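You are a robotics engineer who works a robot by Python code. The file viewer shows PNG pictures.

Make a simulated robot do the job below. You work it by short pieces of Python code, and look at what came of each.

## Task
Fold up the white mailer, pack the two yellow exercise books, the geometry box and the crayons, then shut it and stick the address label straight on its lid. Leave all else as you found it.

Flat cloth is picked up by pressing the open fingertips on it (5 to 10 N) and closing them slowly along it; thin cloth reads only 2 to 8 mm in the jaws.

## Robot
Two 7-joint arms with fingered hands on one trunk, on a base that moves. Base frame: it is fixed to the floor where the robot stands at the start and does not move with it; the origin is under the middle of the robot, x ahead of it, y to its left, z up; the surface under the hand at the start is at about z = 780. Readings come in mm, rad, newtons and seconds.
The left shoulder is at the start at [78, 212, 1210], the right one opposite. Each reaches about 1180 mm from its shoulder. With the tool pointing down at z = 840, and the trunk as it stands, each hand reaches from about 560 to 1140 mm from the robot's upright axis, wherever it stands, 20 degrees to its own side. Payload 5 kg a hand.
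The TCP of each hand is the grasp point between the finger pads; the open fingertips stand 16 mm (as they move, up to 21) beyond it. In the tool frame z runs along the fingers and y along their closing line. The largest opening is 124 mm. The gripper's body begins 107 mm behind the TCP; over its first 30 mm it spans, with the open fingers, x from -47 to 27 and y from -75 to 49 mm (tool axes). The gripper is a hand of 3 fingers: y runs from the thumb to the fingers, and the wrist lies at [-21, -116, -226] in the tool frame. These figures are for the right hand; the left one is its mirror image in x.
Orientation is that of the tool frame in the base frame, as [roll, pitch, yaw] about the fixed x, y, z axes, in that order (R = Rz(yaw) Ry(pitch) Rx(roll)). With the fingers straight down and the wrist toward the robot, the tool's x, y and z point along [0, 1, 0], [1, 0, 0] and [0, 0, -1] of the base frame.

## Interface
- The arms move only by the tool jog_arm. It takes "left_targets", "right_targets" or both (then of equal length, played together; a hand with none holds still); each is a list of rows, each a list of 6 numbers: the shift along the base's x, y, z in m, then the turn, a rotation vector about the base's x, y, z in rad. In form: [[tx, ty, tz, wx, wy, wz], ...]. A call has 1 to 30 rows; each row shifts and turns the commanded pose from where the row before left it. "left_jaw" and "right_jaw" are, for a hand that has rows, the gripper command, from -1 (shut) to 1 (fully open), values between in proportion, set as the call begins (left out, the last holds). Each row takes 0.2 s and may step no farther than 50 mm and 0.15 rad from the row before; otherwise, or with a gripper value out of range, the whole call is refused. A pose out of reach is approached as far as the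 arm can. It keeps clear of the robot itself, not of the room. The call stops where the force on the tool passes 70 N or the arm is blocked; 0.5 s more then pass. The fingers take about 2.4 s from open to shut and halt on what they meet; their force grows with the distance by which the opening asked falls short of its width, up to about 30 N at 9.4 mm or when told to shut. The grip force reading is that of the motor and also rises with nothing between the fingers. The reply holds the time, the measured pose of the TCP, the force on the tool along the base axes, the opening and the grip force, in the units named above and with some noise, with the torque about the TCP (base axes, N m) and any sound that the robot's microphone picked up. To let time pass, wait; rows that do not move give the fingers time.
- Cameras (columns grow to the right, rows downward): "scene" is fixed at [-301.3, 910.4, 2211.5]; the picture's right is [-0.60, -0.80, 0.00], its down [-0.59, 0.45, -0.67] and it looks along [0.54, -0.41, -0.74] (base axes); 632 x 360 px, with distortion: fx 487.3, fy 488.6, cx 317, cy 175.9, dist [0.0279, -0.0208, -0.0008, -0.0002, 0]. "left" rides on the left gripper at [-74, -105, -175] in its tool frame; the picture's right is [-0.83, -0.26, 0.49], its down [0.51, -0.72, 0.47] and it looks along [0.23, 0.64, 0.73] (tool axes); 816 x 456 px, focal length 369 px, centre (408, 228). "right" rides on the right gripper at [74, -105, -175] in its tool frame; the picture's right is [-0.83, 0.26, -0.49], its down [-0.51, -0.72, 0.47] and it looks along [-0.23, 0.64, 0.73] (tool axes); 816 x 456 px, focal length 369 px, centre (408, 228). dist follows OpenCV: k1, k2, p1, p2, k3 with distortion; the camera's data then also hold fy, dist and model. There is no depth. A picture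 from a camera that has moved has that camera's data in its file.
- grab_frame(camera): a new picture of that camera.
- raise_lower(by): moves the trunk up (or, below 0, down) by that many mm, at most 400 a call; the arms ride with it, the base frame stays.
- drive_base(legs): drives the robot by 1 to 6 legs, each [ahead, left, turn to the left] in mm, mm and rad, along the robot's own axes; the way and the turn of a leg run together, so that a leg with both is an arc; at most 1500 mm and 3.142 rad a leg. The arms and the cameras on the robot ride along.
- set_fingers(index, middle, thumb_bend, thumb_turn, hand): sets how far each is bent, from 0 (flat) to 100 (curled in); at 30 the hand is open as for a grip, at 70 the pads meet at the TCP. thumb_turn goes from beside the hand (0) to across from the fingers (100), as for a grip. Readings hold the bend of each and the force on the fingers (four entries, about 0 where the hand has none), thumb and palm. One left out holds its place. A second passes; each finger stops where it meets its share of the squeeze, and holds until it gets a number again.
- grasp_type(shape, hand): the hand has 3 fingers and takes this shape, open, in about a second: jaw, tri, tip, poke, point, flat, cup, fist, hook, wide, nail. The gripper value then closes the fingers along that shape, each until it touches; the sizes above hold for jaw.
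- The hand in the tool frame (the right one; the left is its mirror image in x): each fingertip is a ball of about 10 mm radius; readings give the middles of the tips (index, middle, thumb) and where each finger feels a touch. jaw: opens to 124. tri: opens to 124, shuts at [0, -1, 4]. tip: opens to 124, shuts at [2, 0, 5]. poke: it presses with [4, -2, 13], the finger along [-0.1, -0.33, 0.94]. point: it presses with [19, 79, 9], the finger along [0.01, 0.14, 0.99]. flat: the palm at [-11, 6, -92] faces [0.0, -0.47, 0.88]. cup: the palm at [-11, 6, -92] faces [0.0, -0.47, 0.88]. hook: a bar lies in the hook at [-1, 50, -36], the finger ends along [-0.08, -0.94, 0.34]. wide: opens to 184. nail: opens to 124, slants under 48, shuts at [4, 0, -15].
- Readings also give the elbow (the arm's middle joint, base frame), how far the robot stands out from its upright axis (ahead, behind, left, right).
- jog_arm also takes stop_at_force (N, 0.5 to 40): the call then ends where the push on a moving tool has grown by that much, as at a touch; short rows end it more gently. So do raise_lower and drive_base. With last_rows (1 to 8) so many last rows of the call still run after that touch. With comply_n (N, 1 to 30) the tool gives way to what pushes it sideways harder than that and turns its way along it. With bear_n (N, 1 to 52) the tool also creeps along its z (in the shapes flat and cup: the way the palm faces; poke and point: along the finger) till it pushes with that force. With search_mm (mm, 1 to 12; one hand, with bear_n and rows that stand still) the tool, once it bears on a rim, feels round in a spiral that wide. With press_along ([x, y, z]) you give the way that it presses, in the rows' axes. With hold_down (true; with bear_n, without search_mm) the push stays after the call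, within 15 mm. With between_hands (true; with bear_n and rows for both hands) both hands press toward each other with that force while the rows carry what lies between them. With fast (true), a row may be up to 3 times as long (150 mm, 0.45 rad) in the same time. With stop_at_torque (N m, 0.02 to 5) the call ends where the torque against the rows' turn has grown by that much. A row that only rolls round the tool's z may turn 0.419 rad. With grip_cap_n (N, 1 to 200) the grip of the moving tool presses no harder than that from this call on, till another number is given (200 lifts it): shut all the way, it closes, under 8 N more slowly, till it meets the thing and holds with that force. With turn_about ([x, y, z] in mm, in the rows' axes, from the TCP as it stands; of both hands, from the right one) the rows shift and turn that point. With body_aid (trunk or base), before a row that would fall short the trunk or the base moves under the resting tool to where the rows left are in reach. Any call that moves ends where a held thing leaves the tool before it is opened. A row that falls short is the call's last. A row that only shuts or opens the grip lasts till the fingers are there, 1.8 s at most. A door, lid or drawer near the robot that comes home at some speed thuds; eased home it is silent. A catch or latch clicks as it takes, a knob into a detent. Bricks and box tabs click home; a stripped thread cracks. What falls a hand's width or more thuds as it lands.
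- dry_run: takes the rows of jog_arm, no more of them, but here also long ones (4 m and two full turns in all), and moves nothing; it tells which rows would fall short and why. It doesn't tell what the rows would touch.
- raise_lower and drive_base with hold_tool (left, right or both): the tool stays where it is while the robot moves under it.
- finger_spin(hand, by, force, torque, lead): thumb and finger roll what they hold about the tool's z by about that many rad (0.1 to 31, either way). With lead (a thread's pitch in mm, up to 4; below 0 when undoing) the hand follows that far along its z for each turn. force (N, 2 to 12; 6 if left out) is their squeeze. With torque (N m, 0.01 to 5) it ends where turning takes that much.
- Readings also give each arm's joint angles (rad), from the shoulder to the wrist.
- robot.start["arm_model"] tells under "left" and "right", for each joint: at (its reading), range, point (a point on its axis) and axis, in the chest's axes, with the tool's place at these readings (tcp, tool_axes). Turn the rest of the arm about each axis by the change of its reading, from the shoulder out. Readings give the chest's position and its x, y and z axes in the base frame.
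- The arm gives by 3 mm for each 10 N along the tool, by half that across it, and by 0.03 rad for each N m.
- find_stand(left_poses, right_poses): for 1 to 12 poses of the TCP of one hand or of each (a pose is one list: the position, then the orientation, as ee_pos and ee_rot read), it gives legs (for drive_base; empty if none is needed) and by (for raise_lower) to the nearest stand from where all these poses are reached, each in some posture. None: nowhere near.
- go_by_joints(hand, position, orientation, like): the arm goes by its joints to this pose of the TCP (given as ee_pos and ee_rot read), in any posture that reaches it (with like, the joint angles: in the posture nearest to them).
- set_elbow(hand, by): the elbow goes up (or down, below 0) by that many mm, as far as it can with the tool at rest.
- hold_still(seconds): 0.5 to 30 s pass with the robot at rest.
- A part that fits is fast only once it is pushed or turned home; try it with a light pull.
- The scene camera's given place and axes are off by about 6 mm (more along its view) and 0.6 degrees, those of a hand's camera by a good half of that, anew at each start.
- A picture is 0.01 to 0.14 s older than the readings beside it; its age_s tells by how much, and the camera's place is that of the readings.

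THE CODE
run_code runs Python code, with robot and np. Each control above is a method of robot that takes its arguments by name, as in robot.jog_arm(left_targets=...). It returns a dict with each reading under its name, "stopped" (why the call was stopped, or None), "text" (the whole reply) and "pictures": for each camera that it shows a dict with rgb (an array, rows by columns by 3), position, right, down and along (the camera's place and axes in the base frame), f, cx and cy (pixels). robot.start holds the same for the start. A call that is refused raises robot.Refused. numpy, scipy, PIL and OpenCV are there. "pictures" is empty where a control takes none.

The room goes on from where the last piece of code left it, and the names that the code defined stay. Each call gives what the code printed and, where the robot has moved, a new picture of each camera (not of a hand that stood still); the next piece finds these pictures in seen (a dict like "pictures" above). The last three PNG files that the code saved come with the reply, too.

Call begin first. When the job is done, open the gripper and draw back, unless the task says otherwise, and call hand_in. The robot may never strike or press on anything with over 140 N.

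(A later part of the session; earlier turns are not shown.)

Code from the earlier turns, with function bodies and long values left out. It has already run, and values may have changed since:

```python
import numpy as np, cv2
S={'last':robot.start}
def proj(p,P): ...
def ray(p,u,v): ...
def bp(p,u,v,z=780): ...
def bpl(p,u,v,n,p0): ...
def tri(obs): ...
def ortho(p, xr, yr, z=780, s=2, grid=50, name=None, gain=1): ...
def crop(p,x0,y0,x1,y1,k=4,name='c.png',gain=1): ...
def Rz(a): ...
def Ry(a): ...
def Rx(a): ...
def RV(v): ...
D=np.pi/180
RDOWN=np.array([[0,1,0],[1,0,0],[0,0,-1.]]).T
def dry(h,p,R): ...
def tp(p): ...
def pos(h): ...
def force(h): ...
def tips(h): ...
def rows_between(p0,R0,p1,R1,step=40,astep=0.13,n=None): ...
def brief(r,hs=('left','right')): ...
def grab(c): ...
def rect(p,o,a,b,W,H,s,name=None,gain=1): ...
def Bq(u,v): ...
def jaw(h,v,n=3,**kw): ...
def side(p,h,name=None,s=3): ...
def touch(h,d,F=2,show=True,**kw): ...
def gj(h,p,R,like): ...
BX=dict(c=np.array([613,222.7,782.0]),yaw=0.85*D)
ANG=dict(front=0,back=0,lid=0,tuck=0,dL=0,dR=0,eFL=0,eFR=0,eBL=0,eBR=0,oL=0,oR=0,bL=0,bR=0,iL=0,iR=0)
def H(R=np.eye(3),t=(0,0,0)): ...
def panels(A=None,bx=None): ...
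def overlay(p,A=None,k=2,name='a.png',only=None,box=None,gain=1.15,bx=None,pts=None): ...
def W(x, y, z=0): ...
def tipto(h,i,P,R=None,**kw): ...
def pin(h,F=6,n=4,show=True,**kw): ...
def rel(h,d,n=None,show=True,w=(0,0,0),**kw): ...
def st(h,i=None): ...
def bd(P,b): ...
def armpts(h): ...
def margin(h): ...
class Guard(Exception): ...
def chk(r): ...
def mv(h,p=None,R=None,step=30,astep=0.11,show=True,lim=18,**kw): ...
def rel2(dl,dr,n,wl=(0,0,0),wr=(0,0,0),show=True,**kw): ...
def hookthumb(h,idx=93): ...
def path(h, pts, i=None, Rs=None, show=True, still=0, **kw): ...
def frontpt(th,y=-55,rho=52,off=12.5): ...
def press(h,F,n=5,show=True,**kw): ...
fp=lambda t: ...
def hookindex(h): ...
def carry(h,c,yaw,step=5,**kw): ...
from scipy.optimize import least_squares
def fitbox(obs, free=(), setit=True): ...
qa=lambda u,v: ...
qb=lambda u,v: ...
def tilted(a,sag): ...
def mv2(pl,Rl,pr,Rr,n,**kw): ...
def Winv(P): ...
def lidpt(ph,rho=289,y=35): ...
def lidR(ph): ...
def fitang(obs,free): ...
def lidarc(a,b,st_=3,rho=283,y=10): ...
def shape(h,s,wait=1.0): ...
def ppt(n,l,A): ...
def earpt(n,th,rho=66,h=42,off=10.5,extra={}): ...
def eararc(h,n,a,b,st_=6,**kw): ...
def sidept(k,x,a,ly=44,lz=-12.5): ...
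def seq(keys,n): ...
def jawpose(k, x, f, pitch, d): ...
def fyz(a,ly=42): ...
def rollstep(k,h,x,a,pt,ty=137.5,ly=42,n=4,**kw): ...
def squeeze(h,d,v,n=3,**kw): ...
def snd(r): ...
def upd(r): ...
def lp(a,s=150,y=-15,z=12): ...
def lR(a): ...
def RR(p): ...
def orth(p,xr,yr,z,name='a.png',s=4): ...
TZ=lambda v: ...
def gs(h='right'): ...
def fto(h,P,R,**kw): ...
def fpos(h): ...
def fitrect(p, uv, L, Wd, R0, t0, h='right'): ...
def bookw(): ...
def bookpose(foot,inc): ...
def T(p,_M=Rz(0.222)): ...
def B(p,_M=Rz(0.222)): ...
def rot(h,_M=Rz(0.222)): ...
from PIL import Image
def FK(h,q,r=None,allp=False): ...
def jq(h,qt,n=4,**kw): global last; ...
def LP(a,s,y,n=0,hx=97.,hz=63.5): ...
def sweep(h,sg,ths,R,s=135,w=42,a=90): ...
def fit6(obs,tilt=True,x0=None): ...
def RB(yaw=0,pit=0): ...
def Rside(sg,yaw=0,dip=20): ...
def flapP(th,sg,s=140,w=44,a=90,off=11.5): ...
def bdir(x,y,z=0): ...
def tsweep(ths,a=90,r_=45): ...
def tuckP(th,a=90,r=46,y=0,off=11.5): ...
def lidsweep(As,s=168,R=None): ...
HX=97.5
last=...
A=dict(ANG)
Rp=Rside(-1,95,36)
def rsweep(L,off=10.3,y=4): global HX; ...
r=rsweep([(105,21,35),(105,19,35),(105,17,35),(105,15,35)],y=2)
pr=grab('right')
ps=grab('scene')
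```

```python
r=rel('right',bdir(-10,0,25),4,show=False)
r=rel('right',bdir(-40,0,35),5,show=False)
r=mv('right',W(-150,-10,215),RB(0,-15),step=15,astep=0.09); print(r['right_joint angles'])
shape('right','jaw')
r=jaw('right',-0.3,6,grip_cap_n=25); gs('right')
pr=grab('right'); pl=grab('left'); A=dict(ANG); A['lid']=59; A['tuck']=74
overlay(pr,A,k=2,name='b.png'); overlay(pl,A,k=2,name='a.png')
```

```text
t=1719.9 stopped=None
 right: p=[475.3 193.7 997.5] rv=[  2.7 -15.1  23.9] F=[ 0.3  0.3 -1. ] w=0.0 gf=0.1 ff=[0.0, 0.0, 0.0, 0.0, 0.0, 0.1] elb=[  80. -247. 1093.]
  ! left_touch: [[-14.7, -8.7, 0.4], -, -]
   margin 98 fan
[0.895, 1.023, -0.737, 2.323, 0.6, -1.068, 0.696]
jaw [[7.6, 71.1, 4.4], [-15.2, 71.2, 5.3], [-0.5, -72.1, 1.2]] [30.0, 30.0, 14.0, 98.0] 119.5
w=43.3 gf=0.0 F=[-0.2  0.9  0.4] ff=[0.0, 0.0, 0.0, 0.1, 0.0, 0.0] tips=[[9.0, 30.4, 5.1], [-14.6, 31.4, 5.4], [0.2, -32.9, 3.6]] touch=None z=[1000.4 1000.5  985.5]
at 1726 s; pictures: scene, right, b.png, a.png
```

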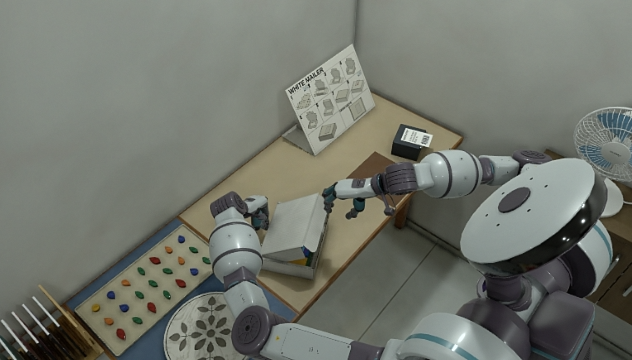

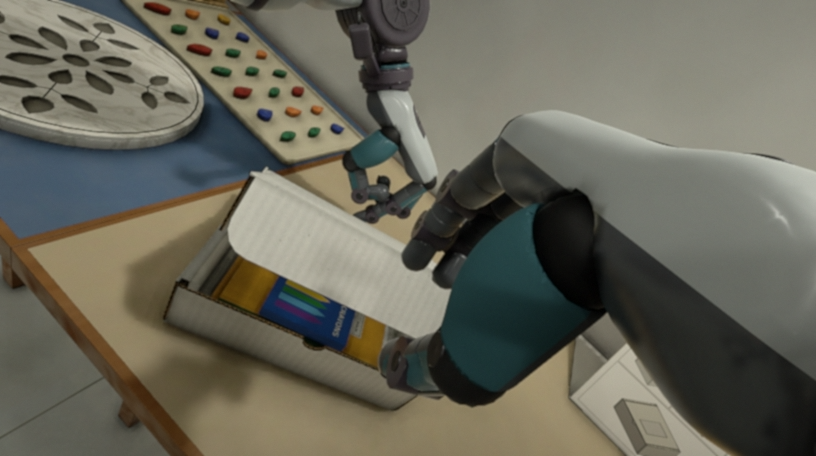

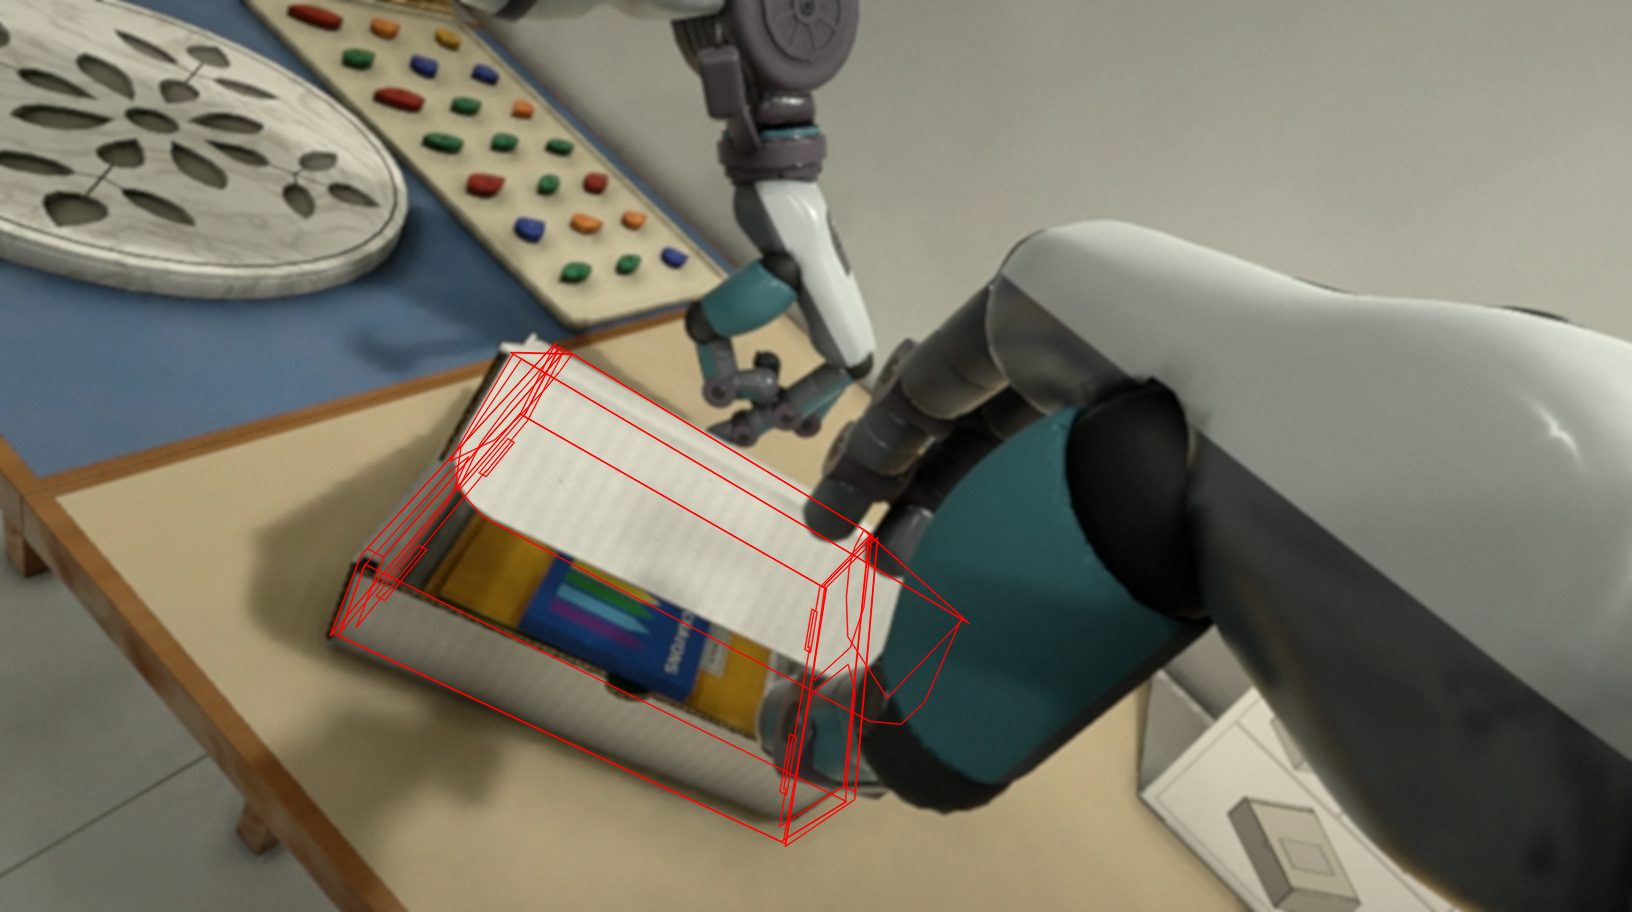

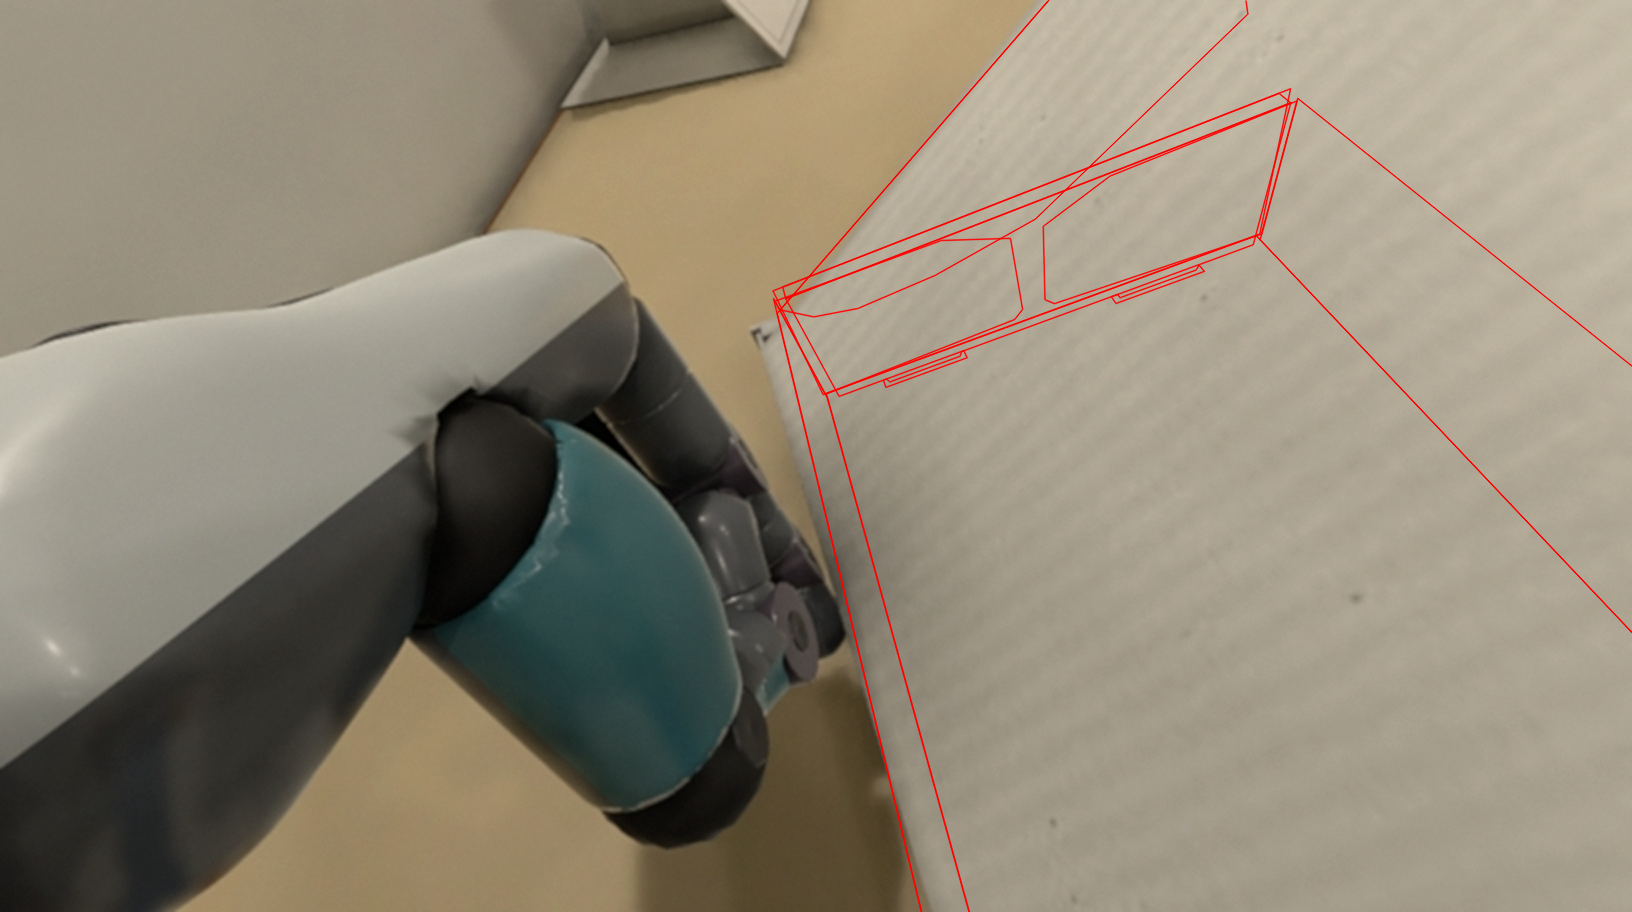

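```python
obs=[(pr,(352/2,560/2),(-98.5,126,63)),(pr,(328/2,637/2),(-97,126,-2)),(pr,(788/2,818/2),(-97,-126,-2)),(pr,(532/2,335/2),(96,126,65)),(pr,(631/2,683/2),(-98,0,62))]
x=fit6(obs,False)
BX['c']=np.array([x[0],x[1],782.]); BX['yaw']=x[2]
print('left tip',Winv(tips('left')[0]),last['left_finger forces'])
overlay(pr,A,k=2,name='b.png')
```

```text
c [610.6 274.6] yaw 27.8 tilt [0. 0.] dz 0.0 res 1.7
left tip [97.11440476 -1.0723128  57.30436276] [0.4, 0.1, 0.0, 0.0, 0.0, 0.0]
at 1726 s; pictures: b.png
```

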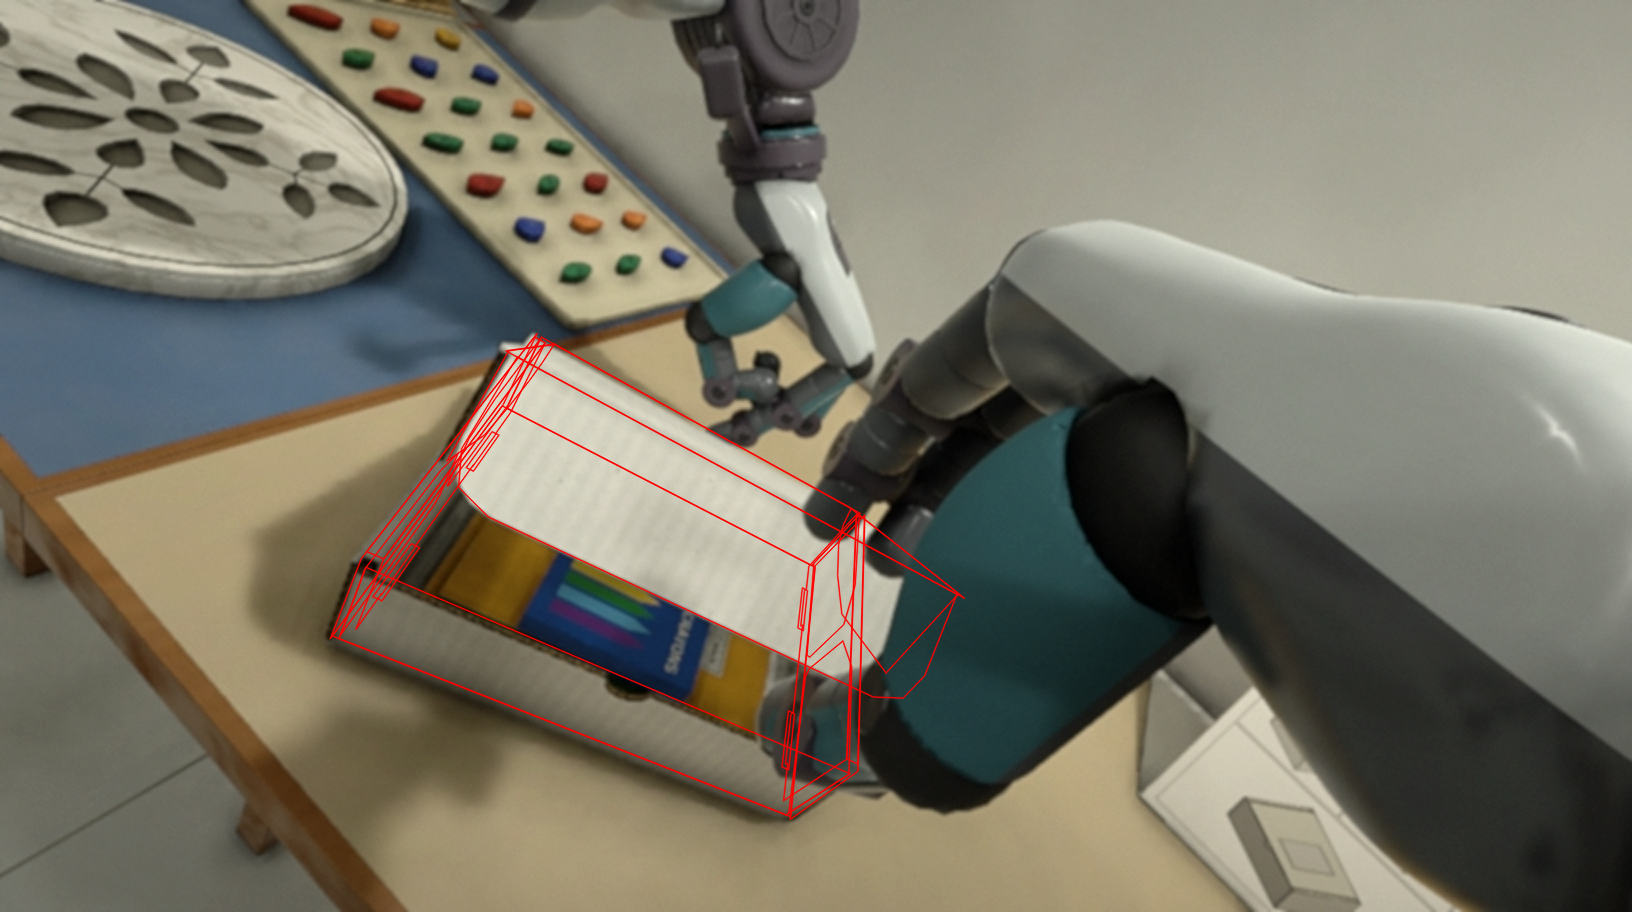

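```python
BX['c']=BX['c']+bdir(-8,0,0)
def cornerpose(th,a,rr,y=0,off=10.3,lift=0):
    t=th*D
    st_=186.5+rr*np.cos(t)+off*np.sin(t); nt=rr*np.sin(t)-off*np.cos(t)
    ft=np.array(S['last']['right_fingertips']) if 'last' in S else np.array(last['right_fingertips'])
    v=(ft[0]+ft[1])/2-ft[2]; L=np.hypot(v[1],v[2])
    el=np.arcsin((11+nt+lift)/L)-a*D
    pit=-el+np.arctan2(-v[2],v[1])
    return LP(a,st_,y,nt,hx=HX), Rz(BX['yaw'])@Ry(pit)@RDOWN, pit/D
def csweep(L,y=0,step=4):
    global HX
    for th,a,rr in L:
        HX=float(np.clip(Winv(tips('left')[0])[0]-9.5,94,103))
        P,R,pit=cornerpose(th,a,rr,y)
        r=tipto('right',2,P,R,step=step,astep=0.04,show=False)
        t=Winv(tips('right')[2]); f=Winv(fpos('right'))
        print(th,a,'HX',round(HX,1),'pit',round(pit),'th',np.round(t,1),'rad',round(np.hypot(t[0]-HX,t[2]-63.5),1),'fing',np.round(f),'F',np.round(Rz(-BX['yaw'])@force('right'),1),'ff',r['right_finger forces'],'| back',r['left_finger forces'][0],r['stopped'])
        if r['stopped']: break
    return r
HX=float(Winv(tips('left')[0])[0]-9.5); print(HX)
P,R,pit=cornerpose(72,32,28); print(pit,Winv(P))
r=tipto('right',2,P+bdir(-22,0,22),R,step=12,show=False); print(r['right_joint angles'],margin('right'))
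r=csweep([(70,30,29),(82,28,29),(94,26,29),(101,24,29)])
pr=grab('right'); A['lid']=67; A['tuck']=100
overlay(pr,A,k=2,name='b.png'); ps=grab('scene'); crop(ps,240,170,380,300,k=7,name='a.png')
```

```text
95.61440475969984
-2.147165255173895 [-9.06165220e+01  3.26230364e-14  1.52222147e+02]
[1.087, 0.813, -0.852, 2.068, 0.792, -1.248, 0.506] (np.float64(177.0206360658254), 'cabinet')
70 30 HX 96.1 pit -4 th [-94.4   1.2 145.9] rad 207.6 fing [-30.  -2. 149.] F [ 0.2 -0.3  0. ] ff [0.0, 0.4, 0.0, 0.0, 0.0, 0.1] | back 1.0 None
82 28 HX 96.0 pit -10 th [-93.   -1.4 134. ] rad 201.7 fing [-29.  -4. 144.] F [-0.5 -0.3  0.2] ff [0.1, 0.1, 0.0, 0.0, 1.2, 0.0] | back 1.1 None
94 26 HX 95.6 pit -14 th [-95.   -2.2 122.7] rad 199.6 fing [-32.  -4. 137.] F [-2.3 -0.9  0.6] ff [0.0, 0.1, 0.0, 0.2, 2.4, 0.0] | back 1.1 None
101 24 HX 95.7 pit -17 th [-89.5   3.1 112. ] rad 191.5 fing [-27.   0. 130.] F [-4.5 -0.9  2. ] ff [0.0, 0.0, 0.0, 0.0, 4.0, 0.0] | back 2.6 None
at 1734 s; pictures: scene, right, b.png, a.png
```

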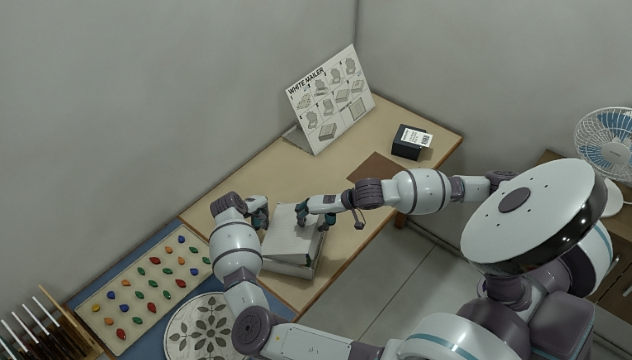

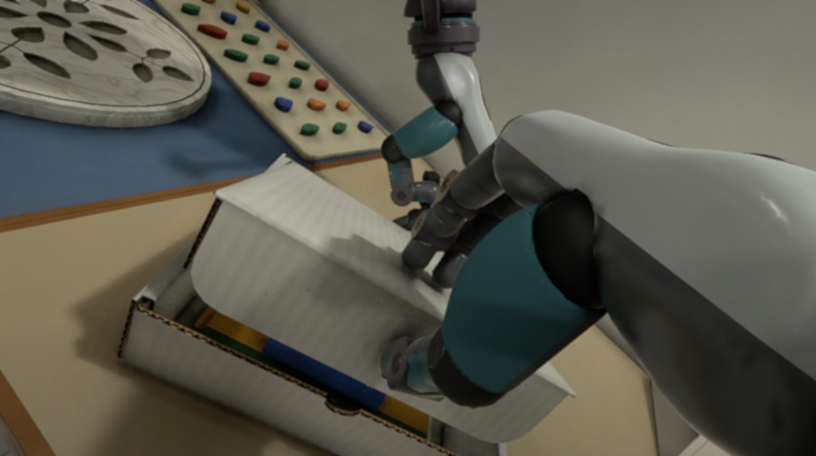

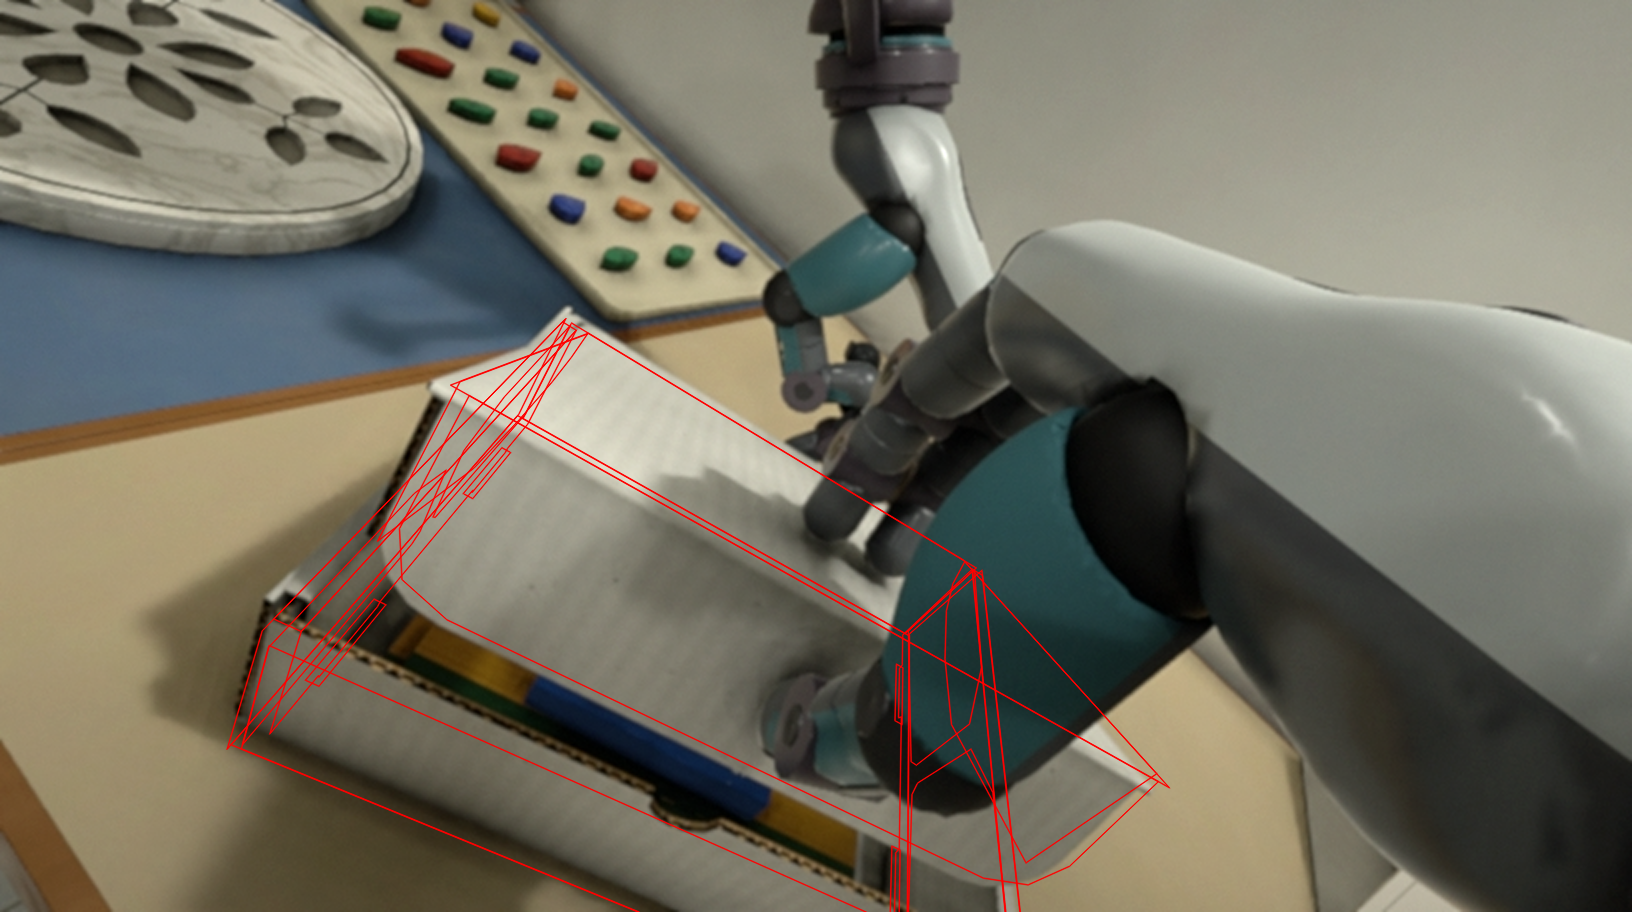

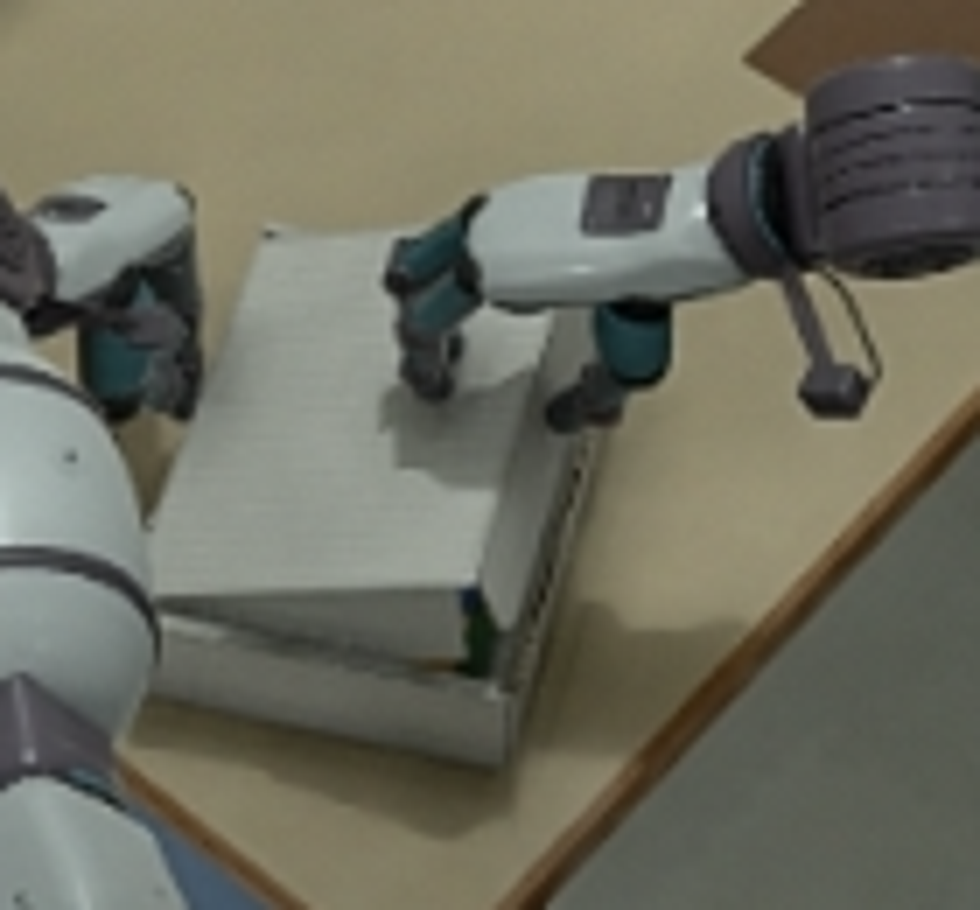

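```python
def fitlid(pr,boxobs,lidobs,edge):
    def Wp(x,l): return np.array([x[0],x[1],782+x[5]])+Rz(x[2])@np.array(l,float)
    def L_(x,s,y,n):
        a=x[3]; return np.array([96,y,63.5])+s*np.array([-np.cos(a),0,np.sin(a)])+n*np.array([-np.sin(a),0,-np.cos(a)])
    def res(x):
        o=[np.ravel(proj(pr,Wp(x,l)))[:2]-np.array(uv)/2 for uv,l in boxobs]
        o+=[np.ravel(proj(pr,Wp(x,L_(x,*l))))[:2]-np.array(uv)/2 for uv,l in lidobs]
        s=187+57*np.cos(x[4]); n=57*np.sin(x[4])
        A_=np.ravel(proj(pr,Wp(x,L_(x,s,80,n))))[:2]; B_=np.ravel(proj(pr,Wp(x,L_(x,s,-80,n))))[:2]
        d=(B_-A_)/np.linalg.norm(B_-A_)
        o+=[[np.cross(d,np.array(uv)/2-A_)] for uv in edge]; o+=[[0.1*x[5]]]
        return np.concatenate(o)
    s=least_squares(res,[BX['c'][0],BX['c'][1],BX['yaw'],22*D,95*D,0]); x=s.x
    tip=L_(x,187+57*np.cos(x[4]),0,57*np.sin(x[4]))
    print('c',np.round(x[:2],1),'yaw',round(x[2]/D,1),'a',round(x[3]/D,1),'th',round(x[4]/D,1),'dz',round(x[5],1),'tip',np.round(tip,1),'res',np.round(np.abs(s.fun).max(),1), 'c in model',np.round(Winv(np.array([x[0],x[1],782])),1))
    return x
x=fitlid(pr,[((266,598),(-98,126,63)),((238,718),(-97,126,-2)),((568,307),(96,126,65)),((688,808),(-97,0,62))],[((431,384),(187.5,113,0)),((1152,790),(187.5,-113,0))],[(490,660),(850,830)])
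```

```text
c [608.4 275.1] yaw 26.9 a 22.8 th 91.2 dz 1.5 tip [-97.4   0.   82.9] res 3.4 c in model [6.3 1.5 0. ]
at 1734 s; pictures: none, as the robot has not moved
```

```python
r=csweep([(110,23,29),(110,20,29)])
pr=grab('right'); Image.fromarray(pr['rgb']).resize((1632,912),Image.LANCZOS).save('b.png'); ps=grab('scene'); crop(ps,240,170,380,300,k=7,name='a.png')
```

```text
110 23 HX 95.8 pit -18 th [-89.1   1.1 109.1] rad 190.4 fing [-28.  -4. 128.] F [-5.4  1.4  2.1] ff [0.0, 0.0, 0.0, 0.0, 5.1, 0.0] | back 3.0 None
110 20 HX 95.8 pit -21 th [-88.6  -1.2  99.3] rad 187.9 fing [-29.  -4. 120.] F [-5.   3.1  1.7] ff [0.0, 0.1, 0.0, 0.0, 4.5, 0.1] | back 4.2 None
at 1736 s; pictures: scene, right, b.png, a.png
```

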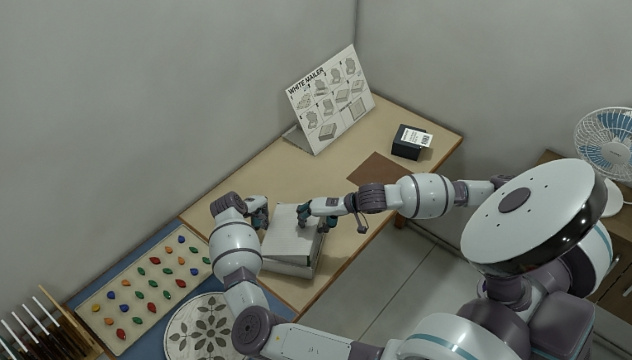

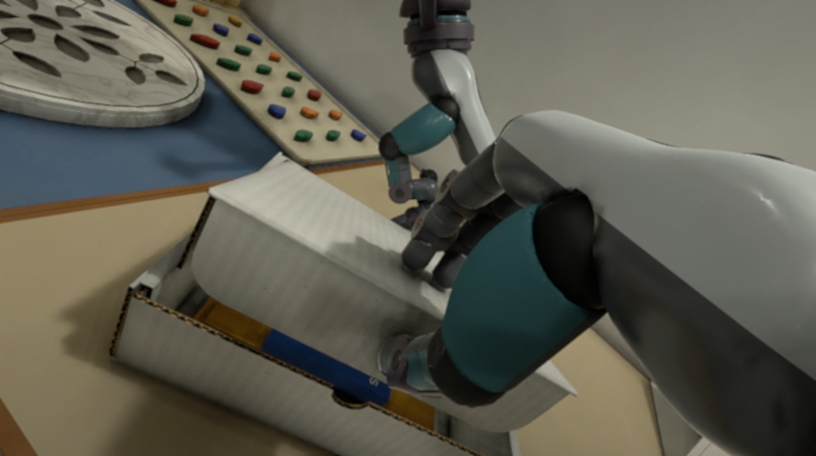

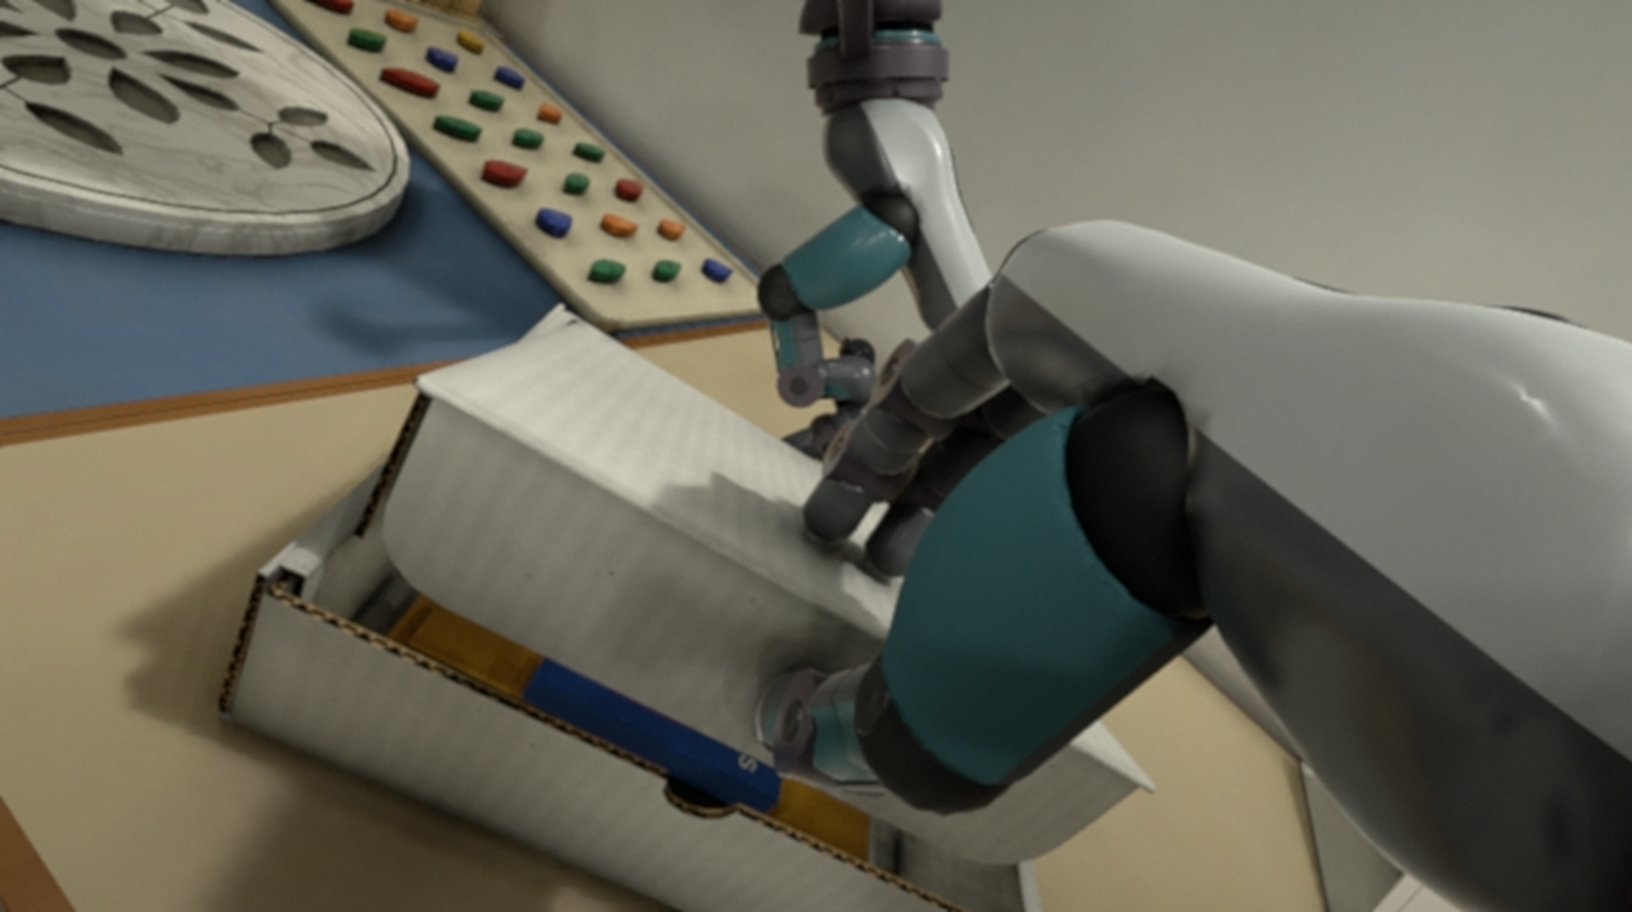

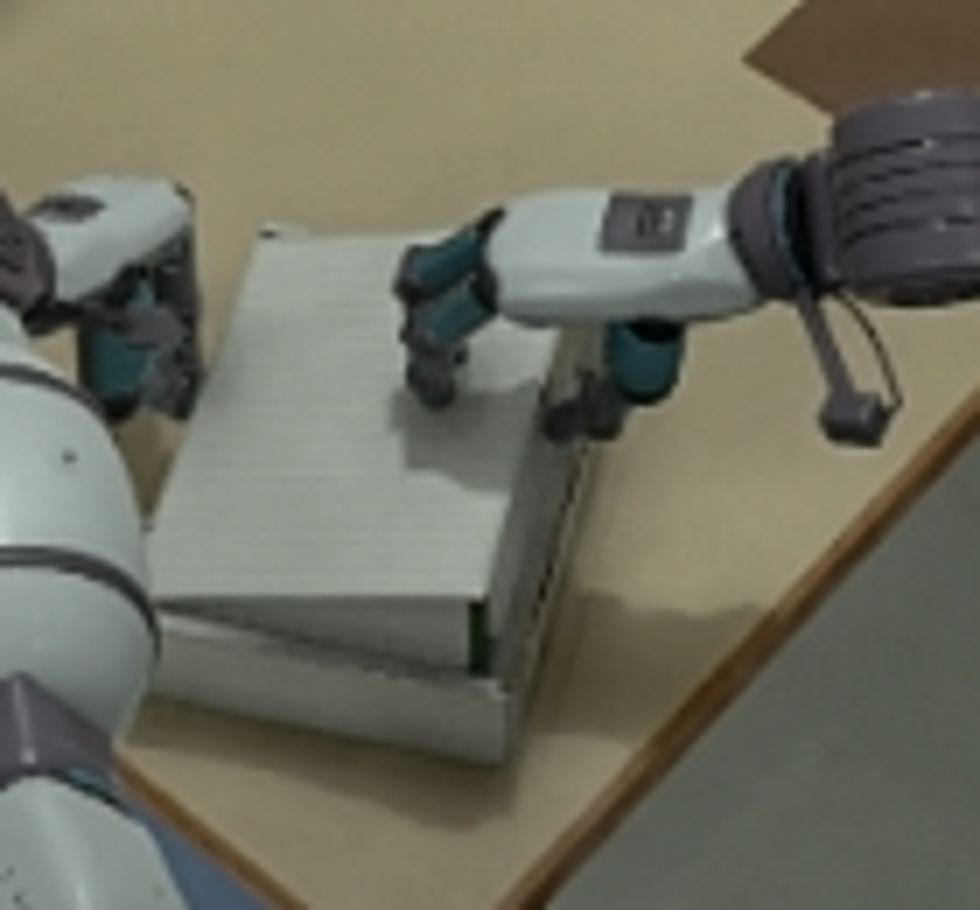

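```python
r=csweep([(106,16,29),(104,13,29)])
pr=grab('right'); Image.fromarray(pr['rgb']).resize((1632,912),Image.LANCZOS).save('b.png'); print(r['right_bend'])
```

```text
106 16 HX 97.8 pit -26 th [-91.9  -1.4  85.8] rad 191.1 fing [-34.  -3. 113.] F [-4.2  0.9  1.3] ff [0.1, 0.1, 0.0, 0.0, 3.9, 0.0] | back 4.6 None
104 13 HX 97.9 pit -29 th [-94.1  -2.3  76.7] rad 192.5 fing [-37.  -4. 106.] F [-3.4 -0.9  0.2] ff [0.0, 0.0, 0.0, 0.0, 3.6, 0.1] | back 4.5 None
[56.0, 56.0, 56.0, 100.0]
at 1738 s; pictures: scene, right, b.png
```

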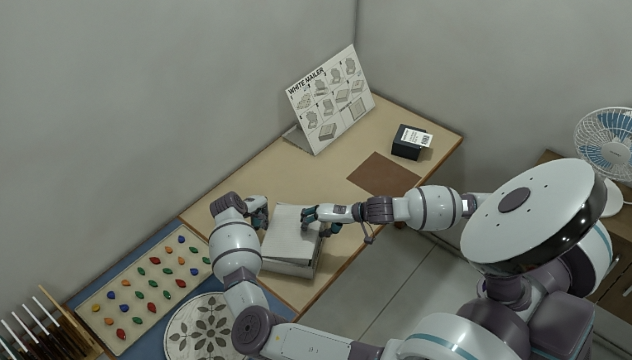

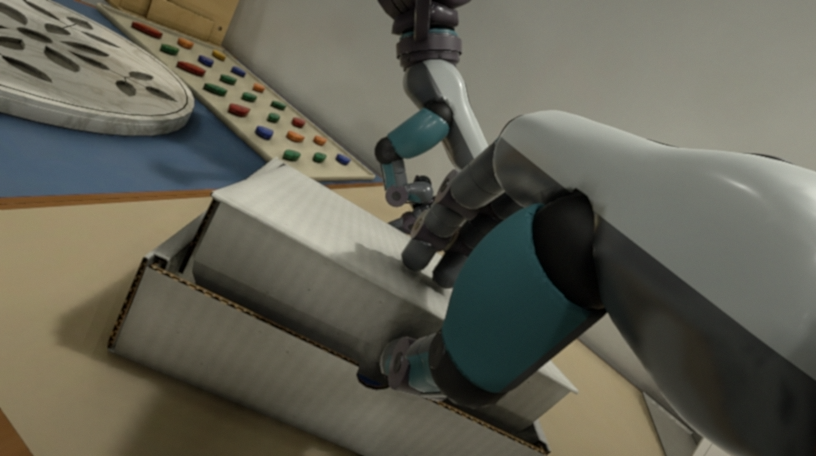

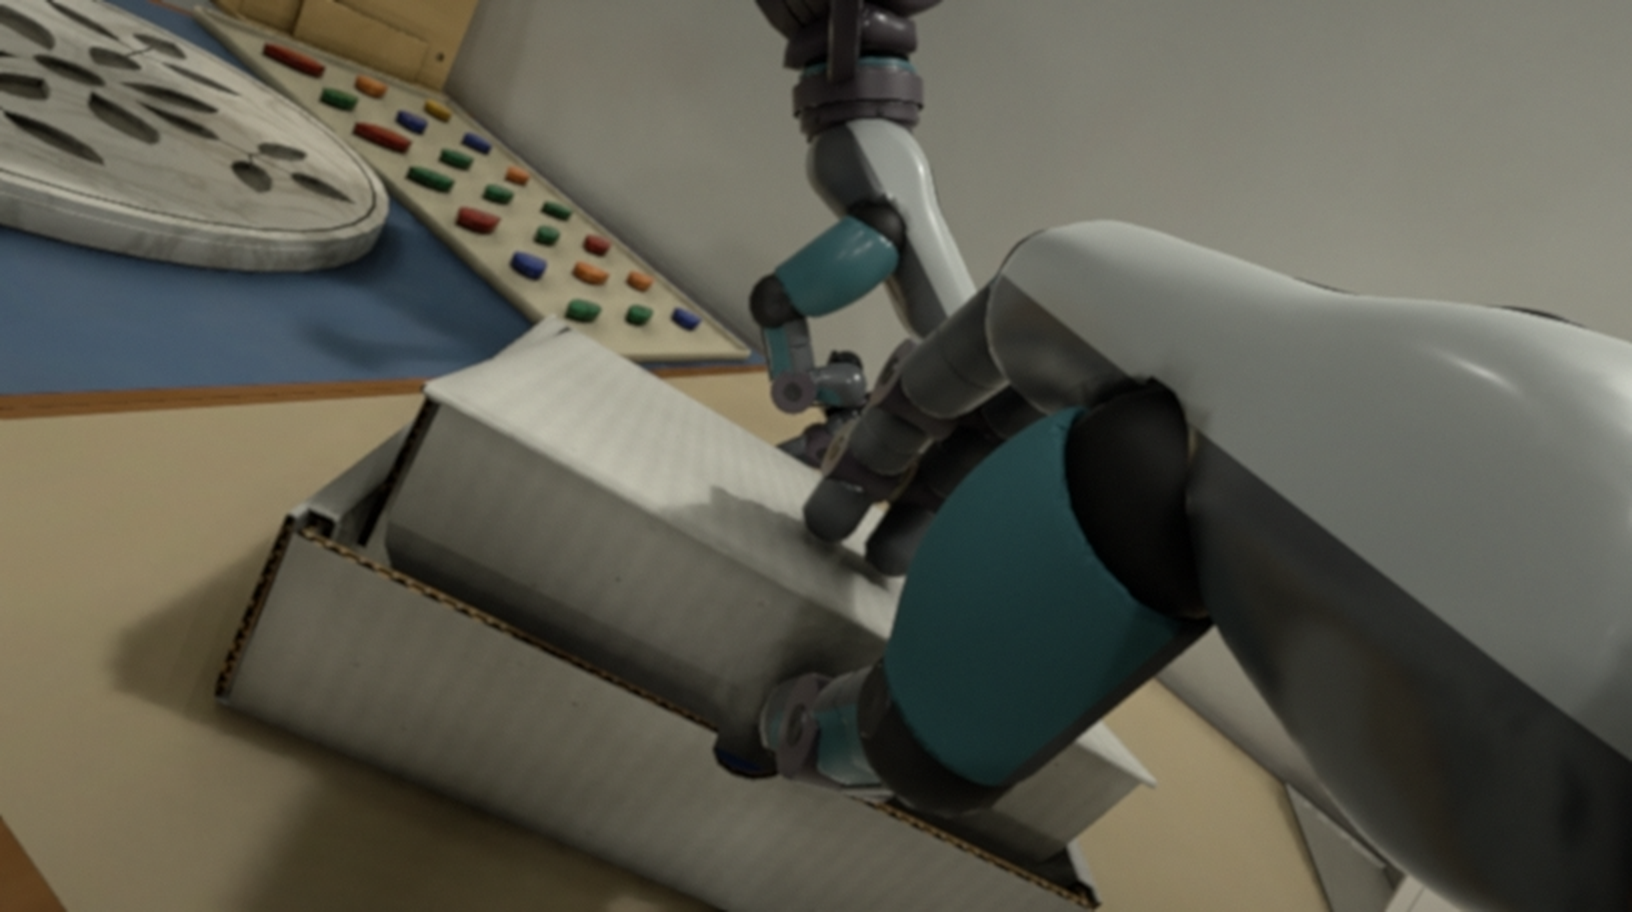

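```python
HX=97.5
Rz_=RB(0,-22)
r=fto('right',LP(13,170,-3,-11,hx=HX),Rz_,step=6,astep=0.04,show=False)
print(np.round(Winv(fpos('right'))),np.round(Winv(tips('right')[2])),r['right_finger forces'])
pr=grab('right'); Image.fromarray(pr['rgb']).resize((1632,912),Image.LANCZOS).save('a.png')
for a in [10,7,4.5,2.5,1,0]:
    r=fto('right',LP(a,170,-3,-11,hx=HX),Rz_,step=3,show=False)
    print(a,np.round(Winv(fpos('right')),1),np.round(Rz(-BX['yaw'])@force('right'),1),r['right_finger forces'],r['left_finger forces'][0],r['stopped'])
    if r['stopped'] or force('right')[2]>9: break
pr=grab('right'); Image.fromarray(pr['rgb']).resize((1632,912),Image.LANCZOS).save('b.png')
```

```text
[-65.  -2. 112.] [-124.    3.   89.] [0.0, 2.1, 0.0, 0.0, 0.0, 0.1]
10 [-69.4  -2.8 103.5] [-1.1  0.3  1.9] [0.0, 1.8, 0.0, 0.0, 0.0, 0.1] 1.1 None
7 [-68.8  -3.8  94.6] [-0.3 -0.2  1. ] [0.0, 1.5, 0.0, 0.0, 0.0, 0.0] 1.1 None
4.5 [-71.5  -1.2  87.1] [-1.2 -1.2  0.7] [0.0, 1.5, 0.0, 0.0, 0.0, 0.1] 1.1 None
2.5 [-70.5  -3.7  81.8] [-0.3  0.6  0.9] [0.1, 0.8, 0.0, 0.0, 0.0, 0.1] 1.1 None
1 [-72.7  -3.6  78.2] [0.7 0.7 0. ] [0.0, 1.0, 0.1, 0.0, 0.0, 0.1] 1.1 None
0 [-72.4  -3.   75.6] [0.8 0.3 1. ] [0.1, 1.2, 0.1, 0.0, 0.1, 0.1] 0.9 None
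at 1745 s; pictures: scene, right, a.png, b.png
```

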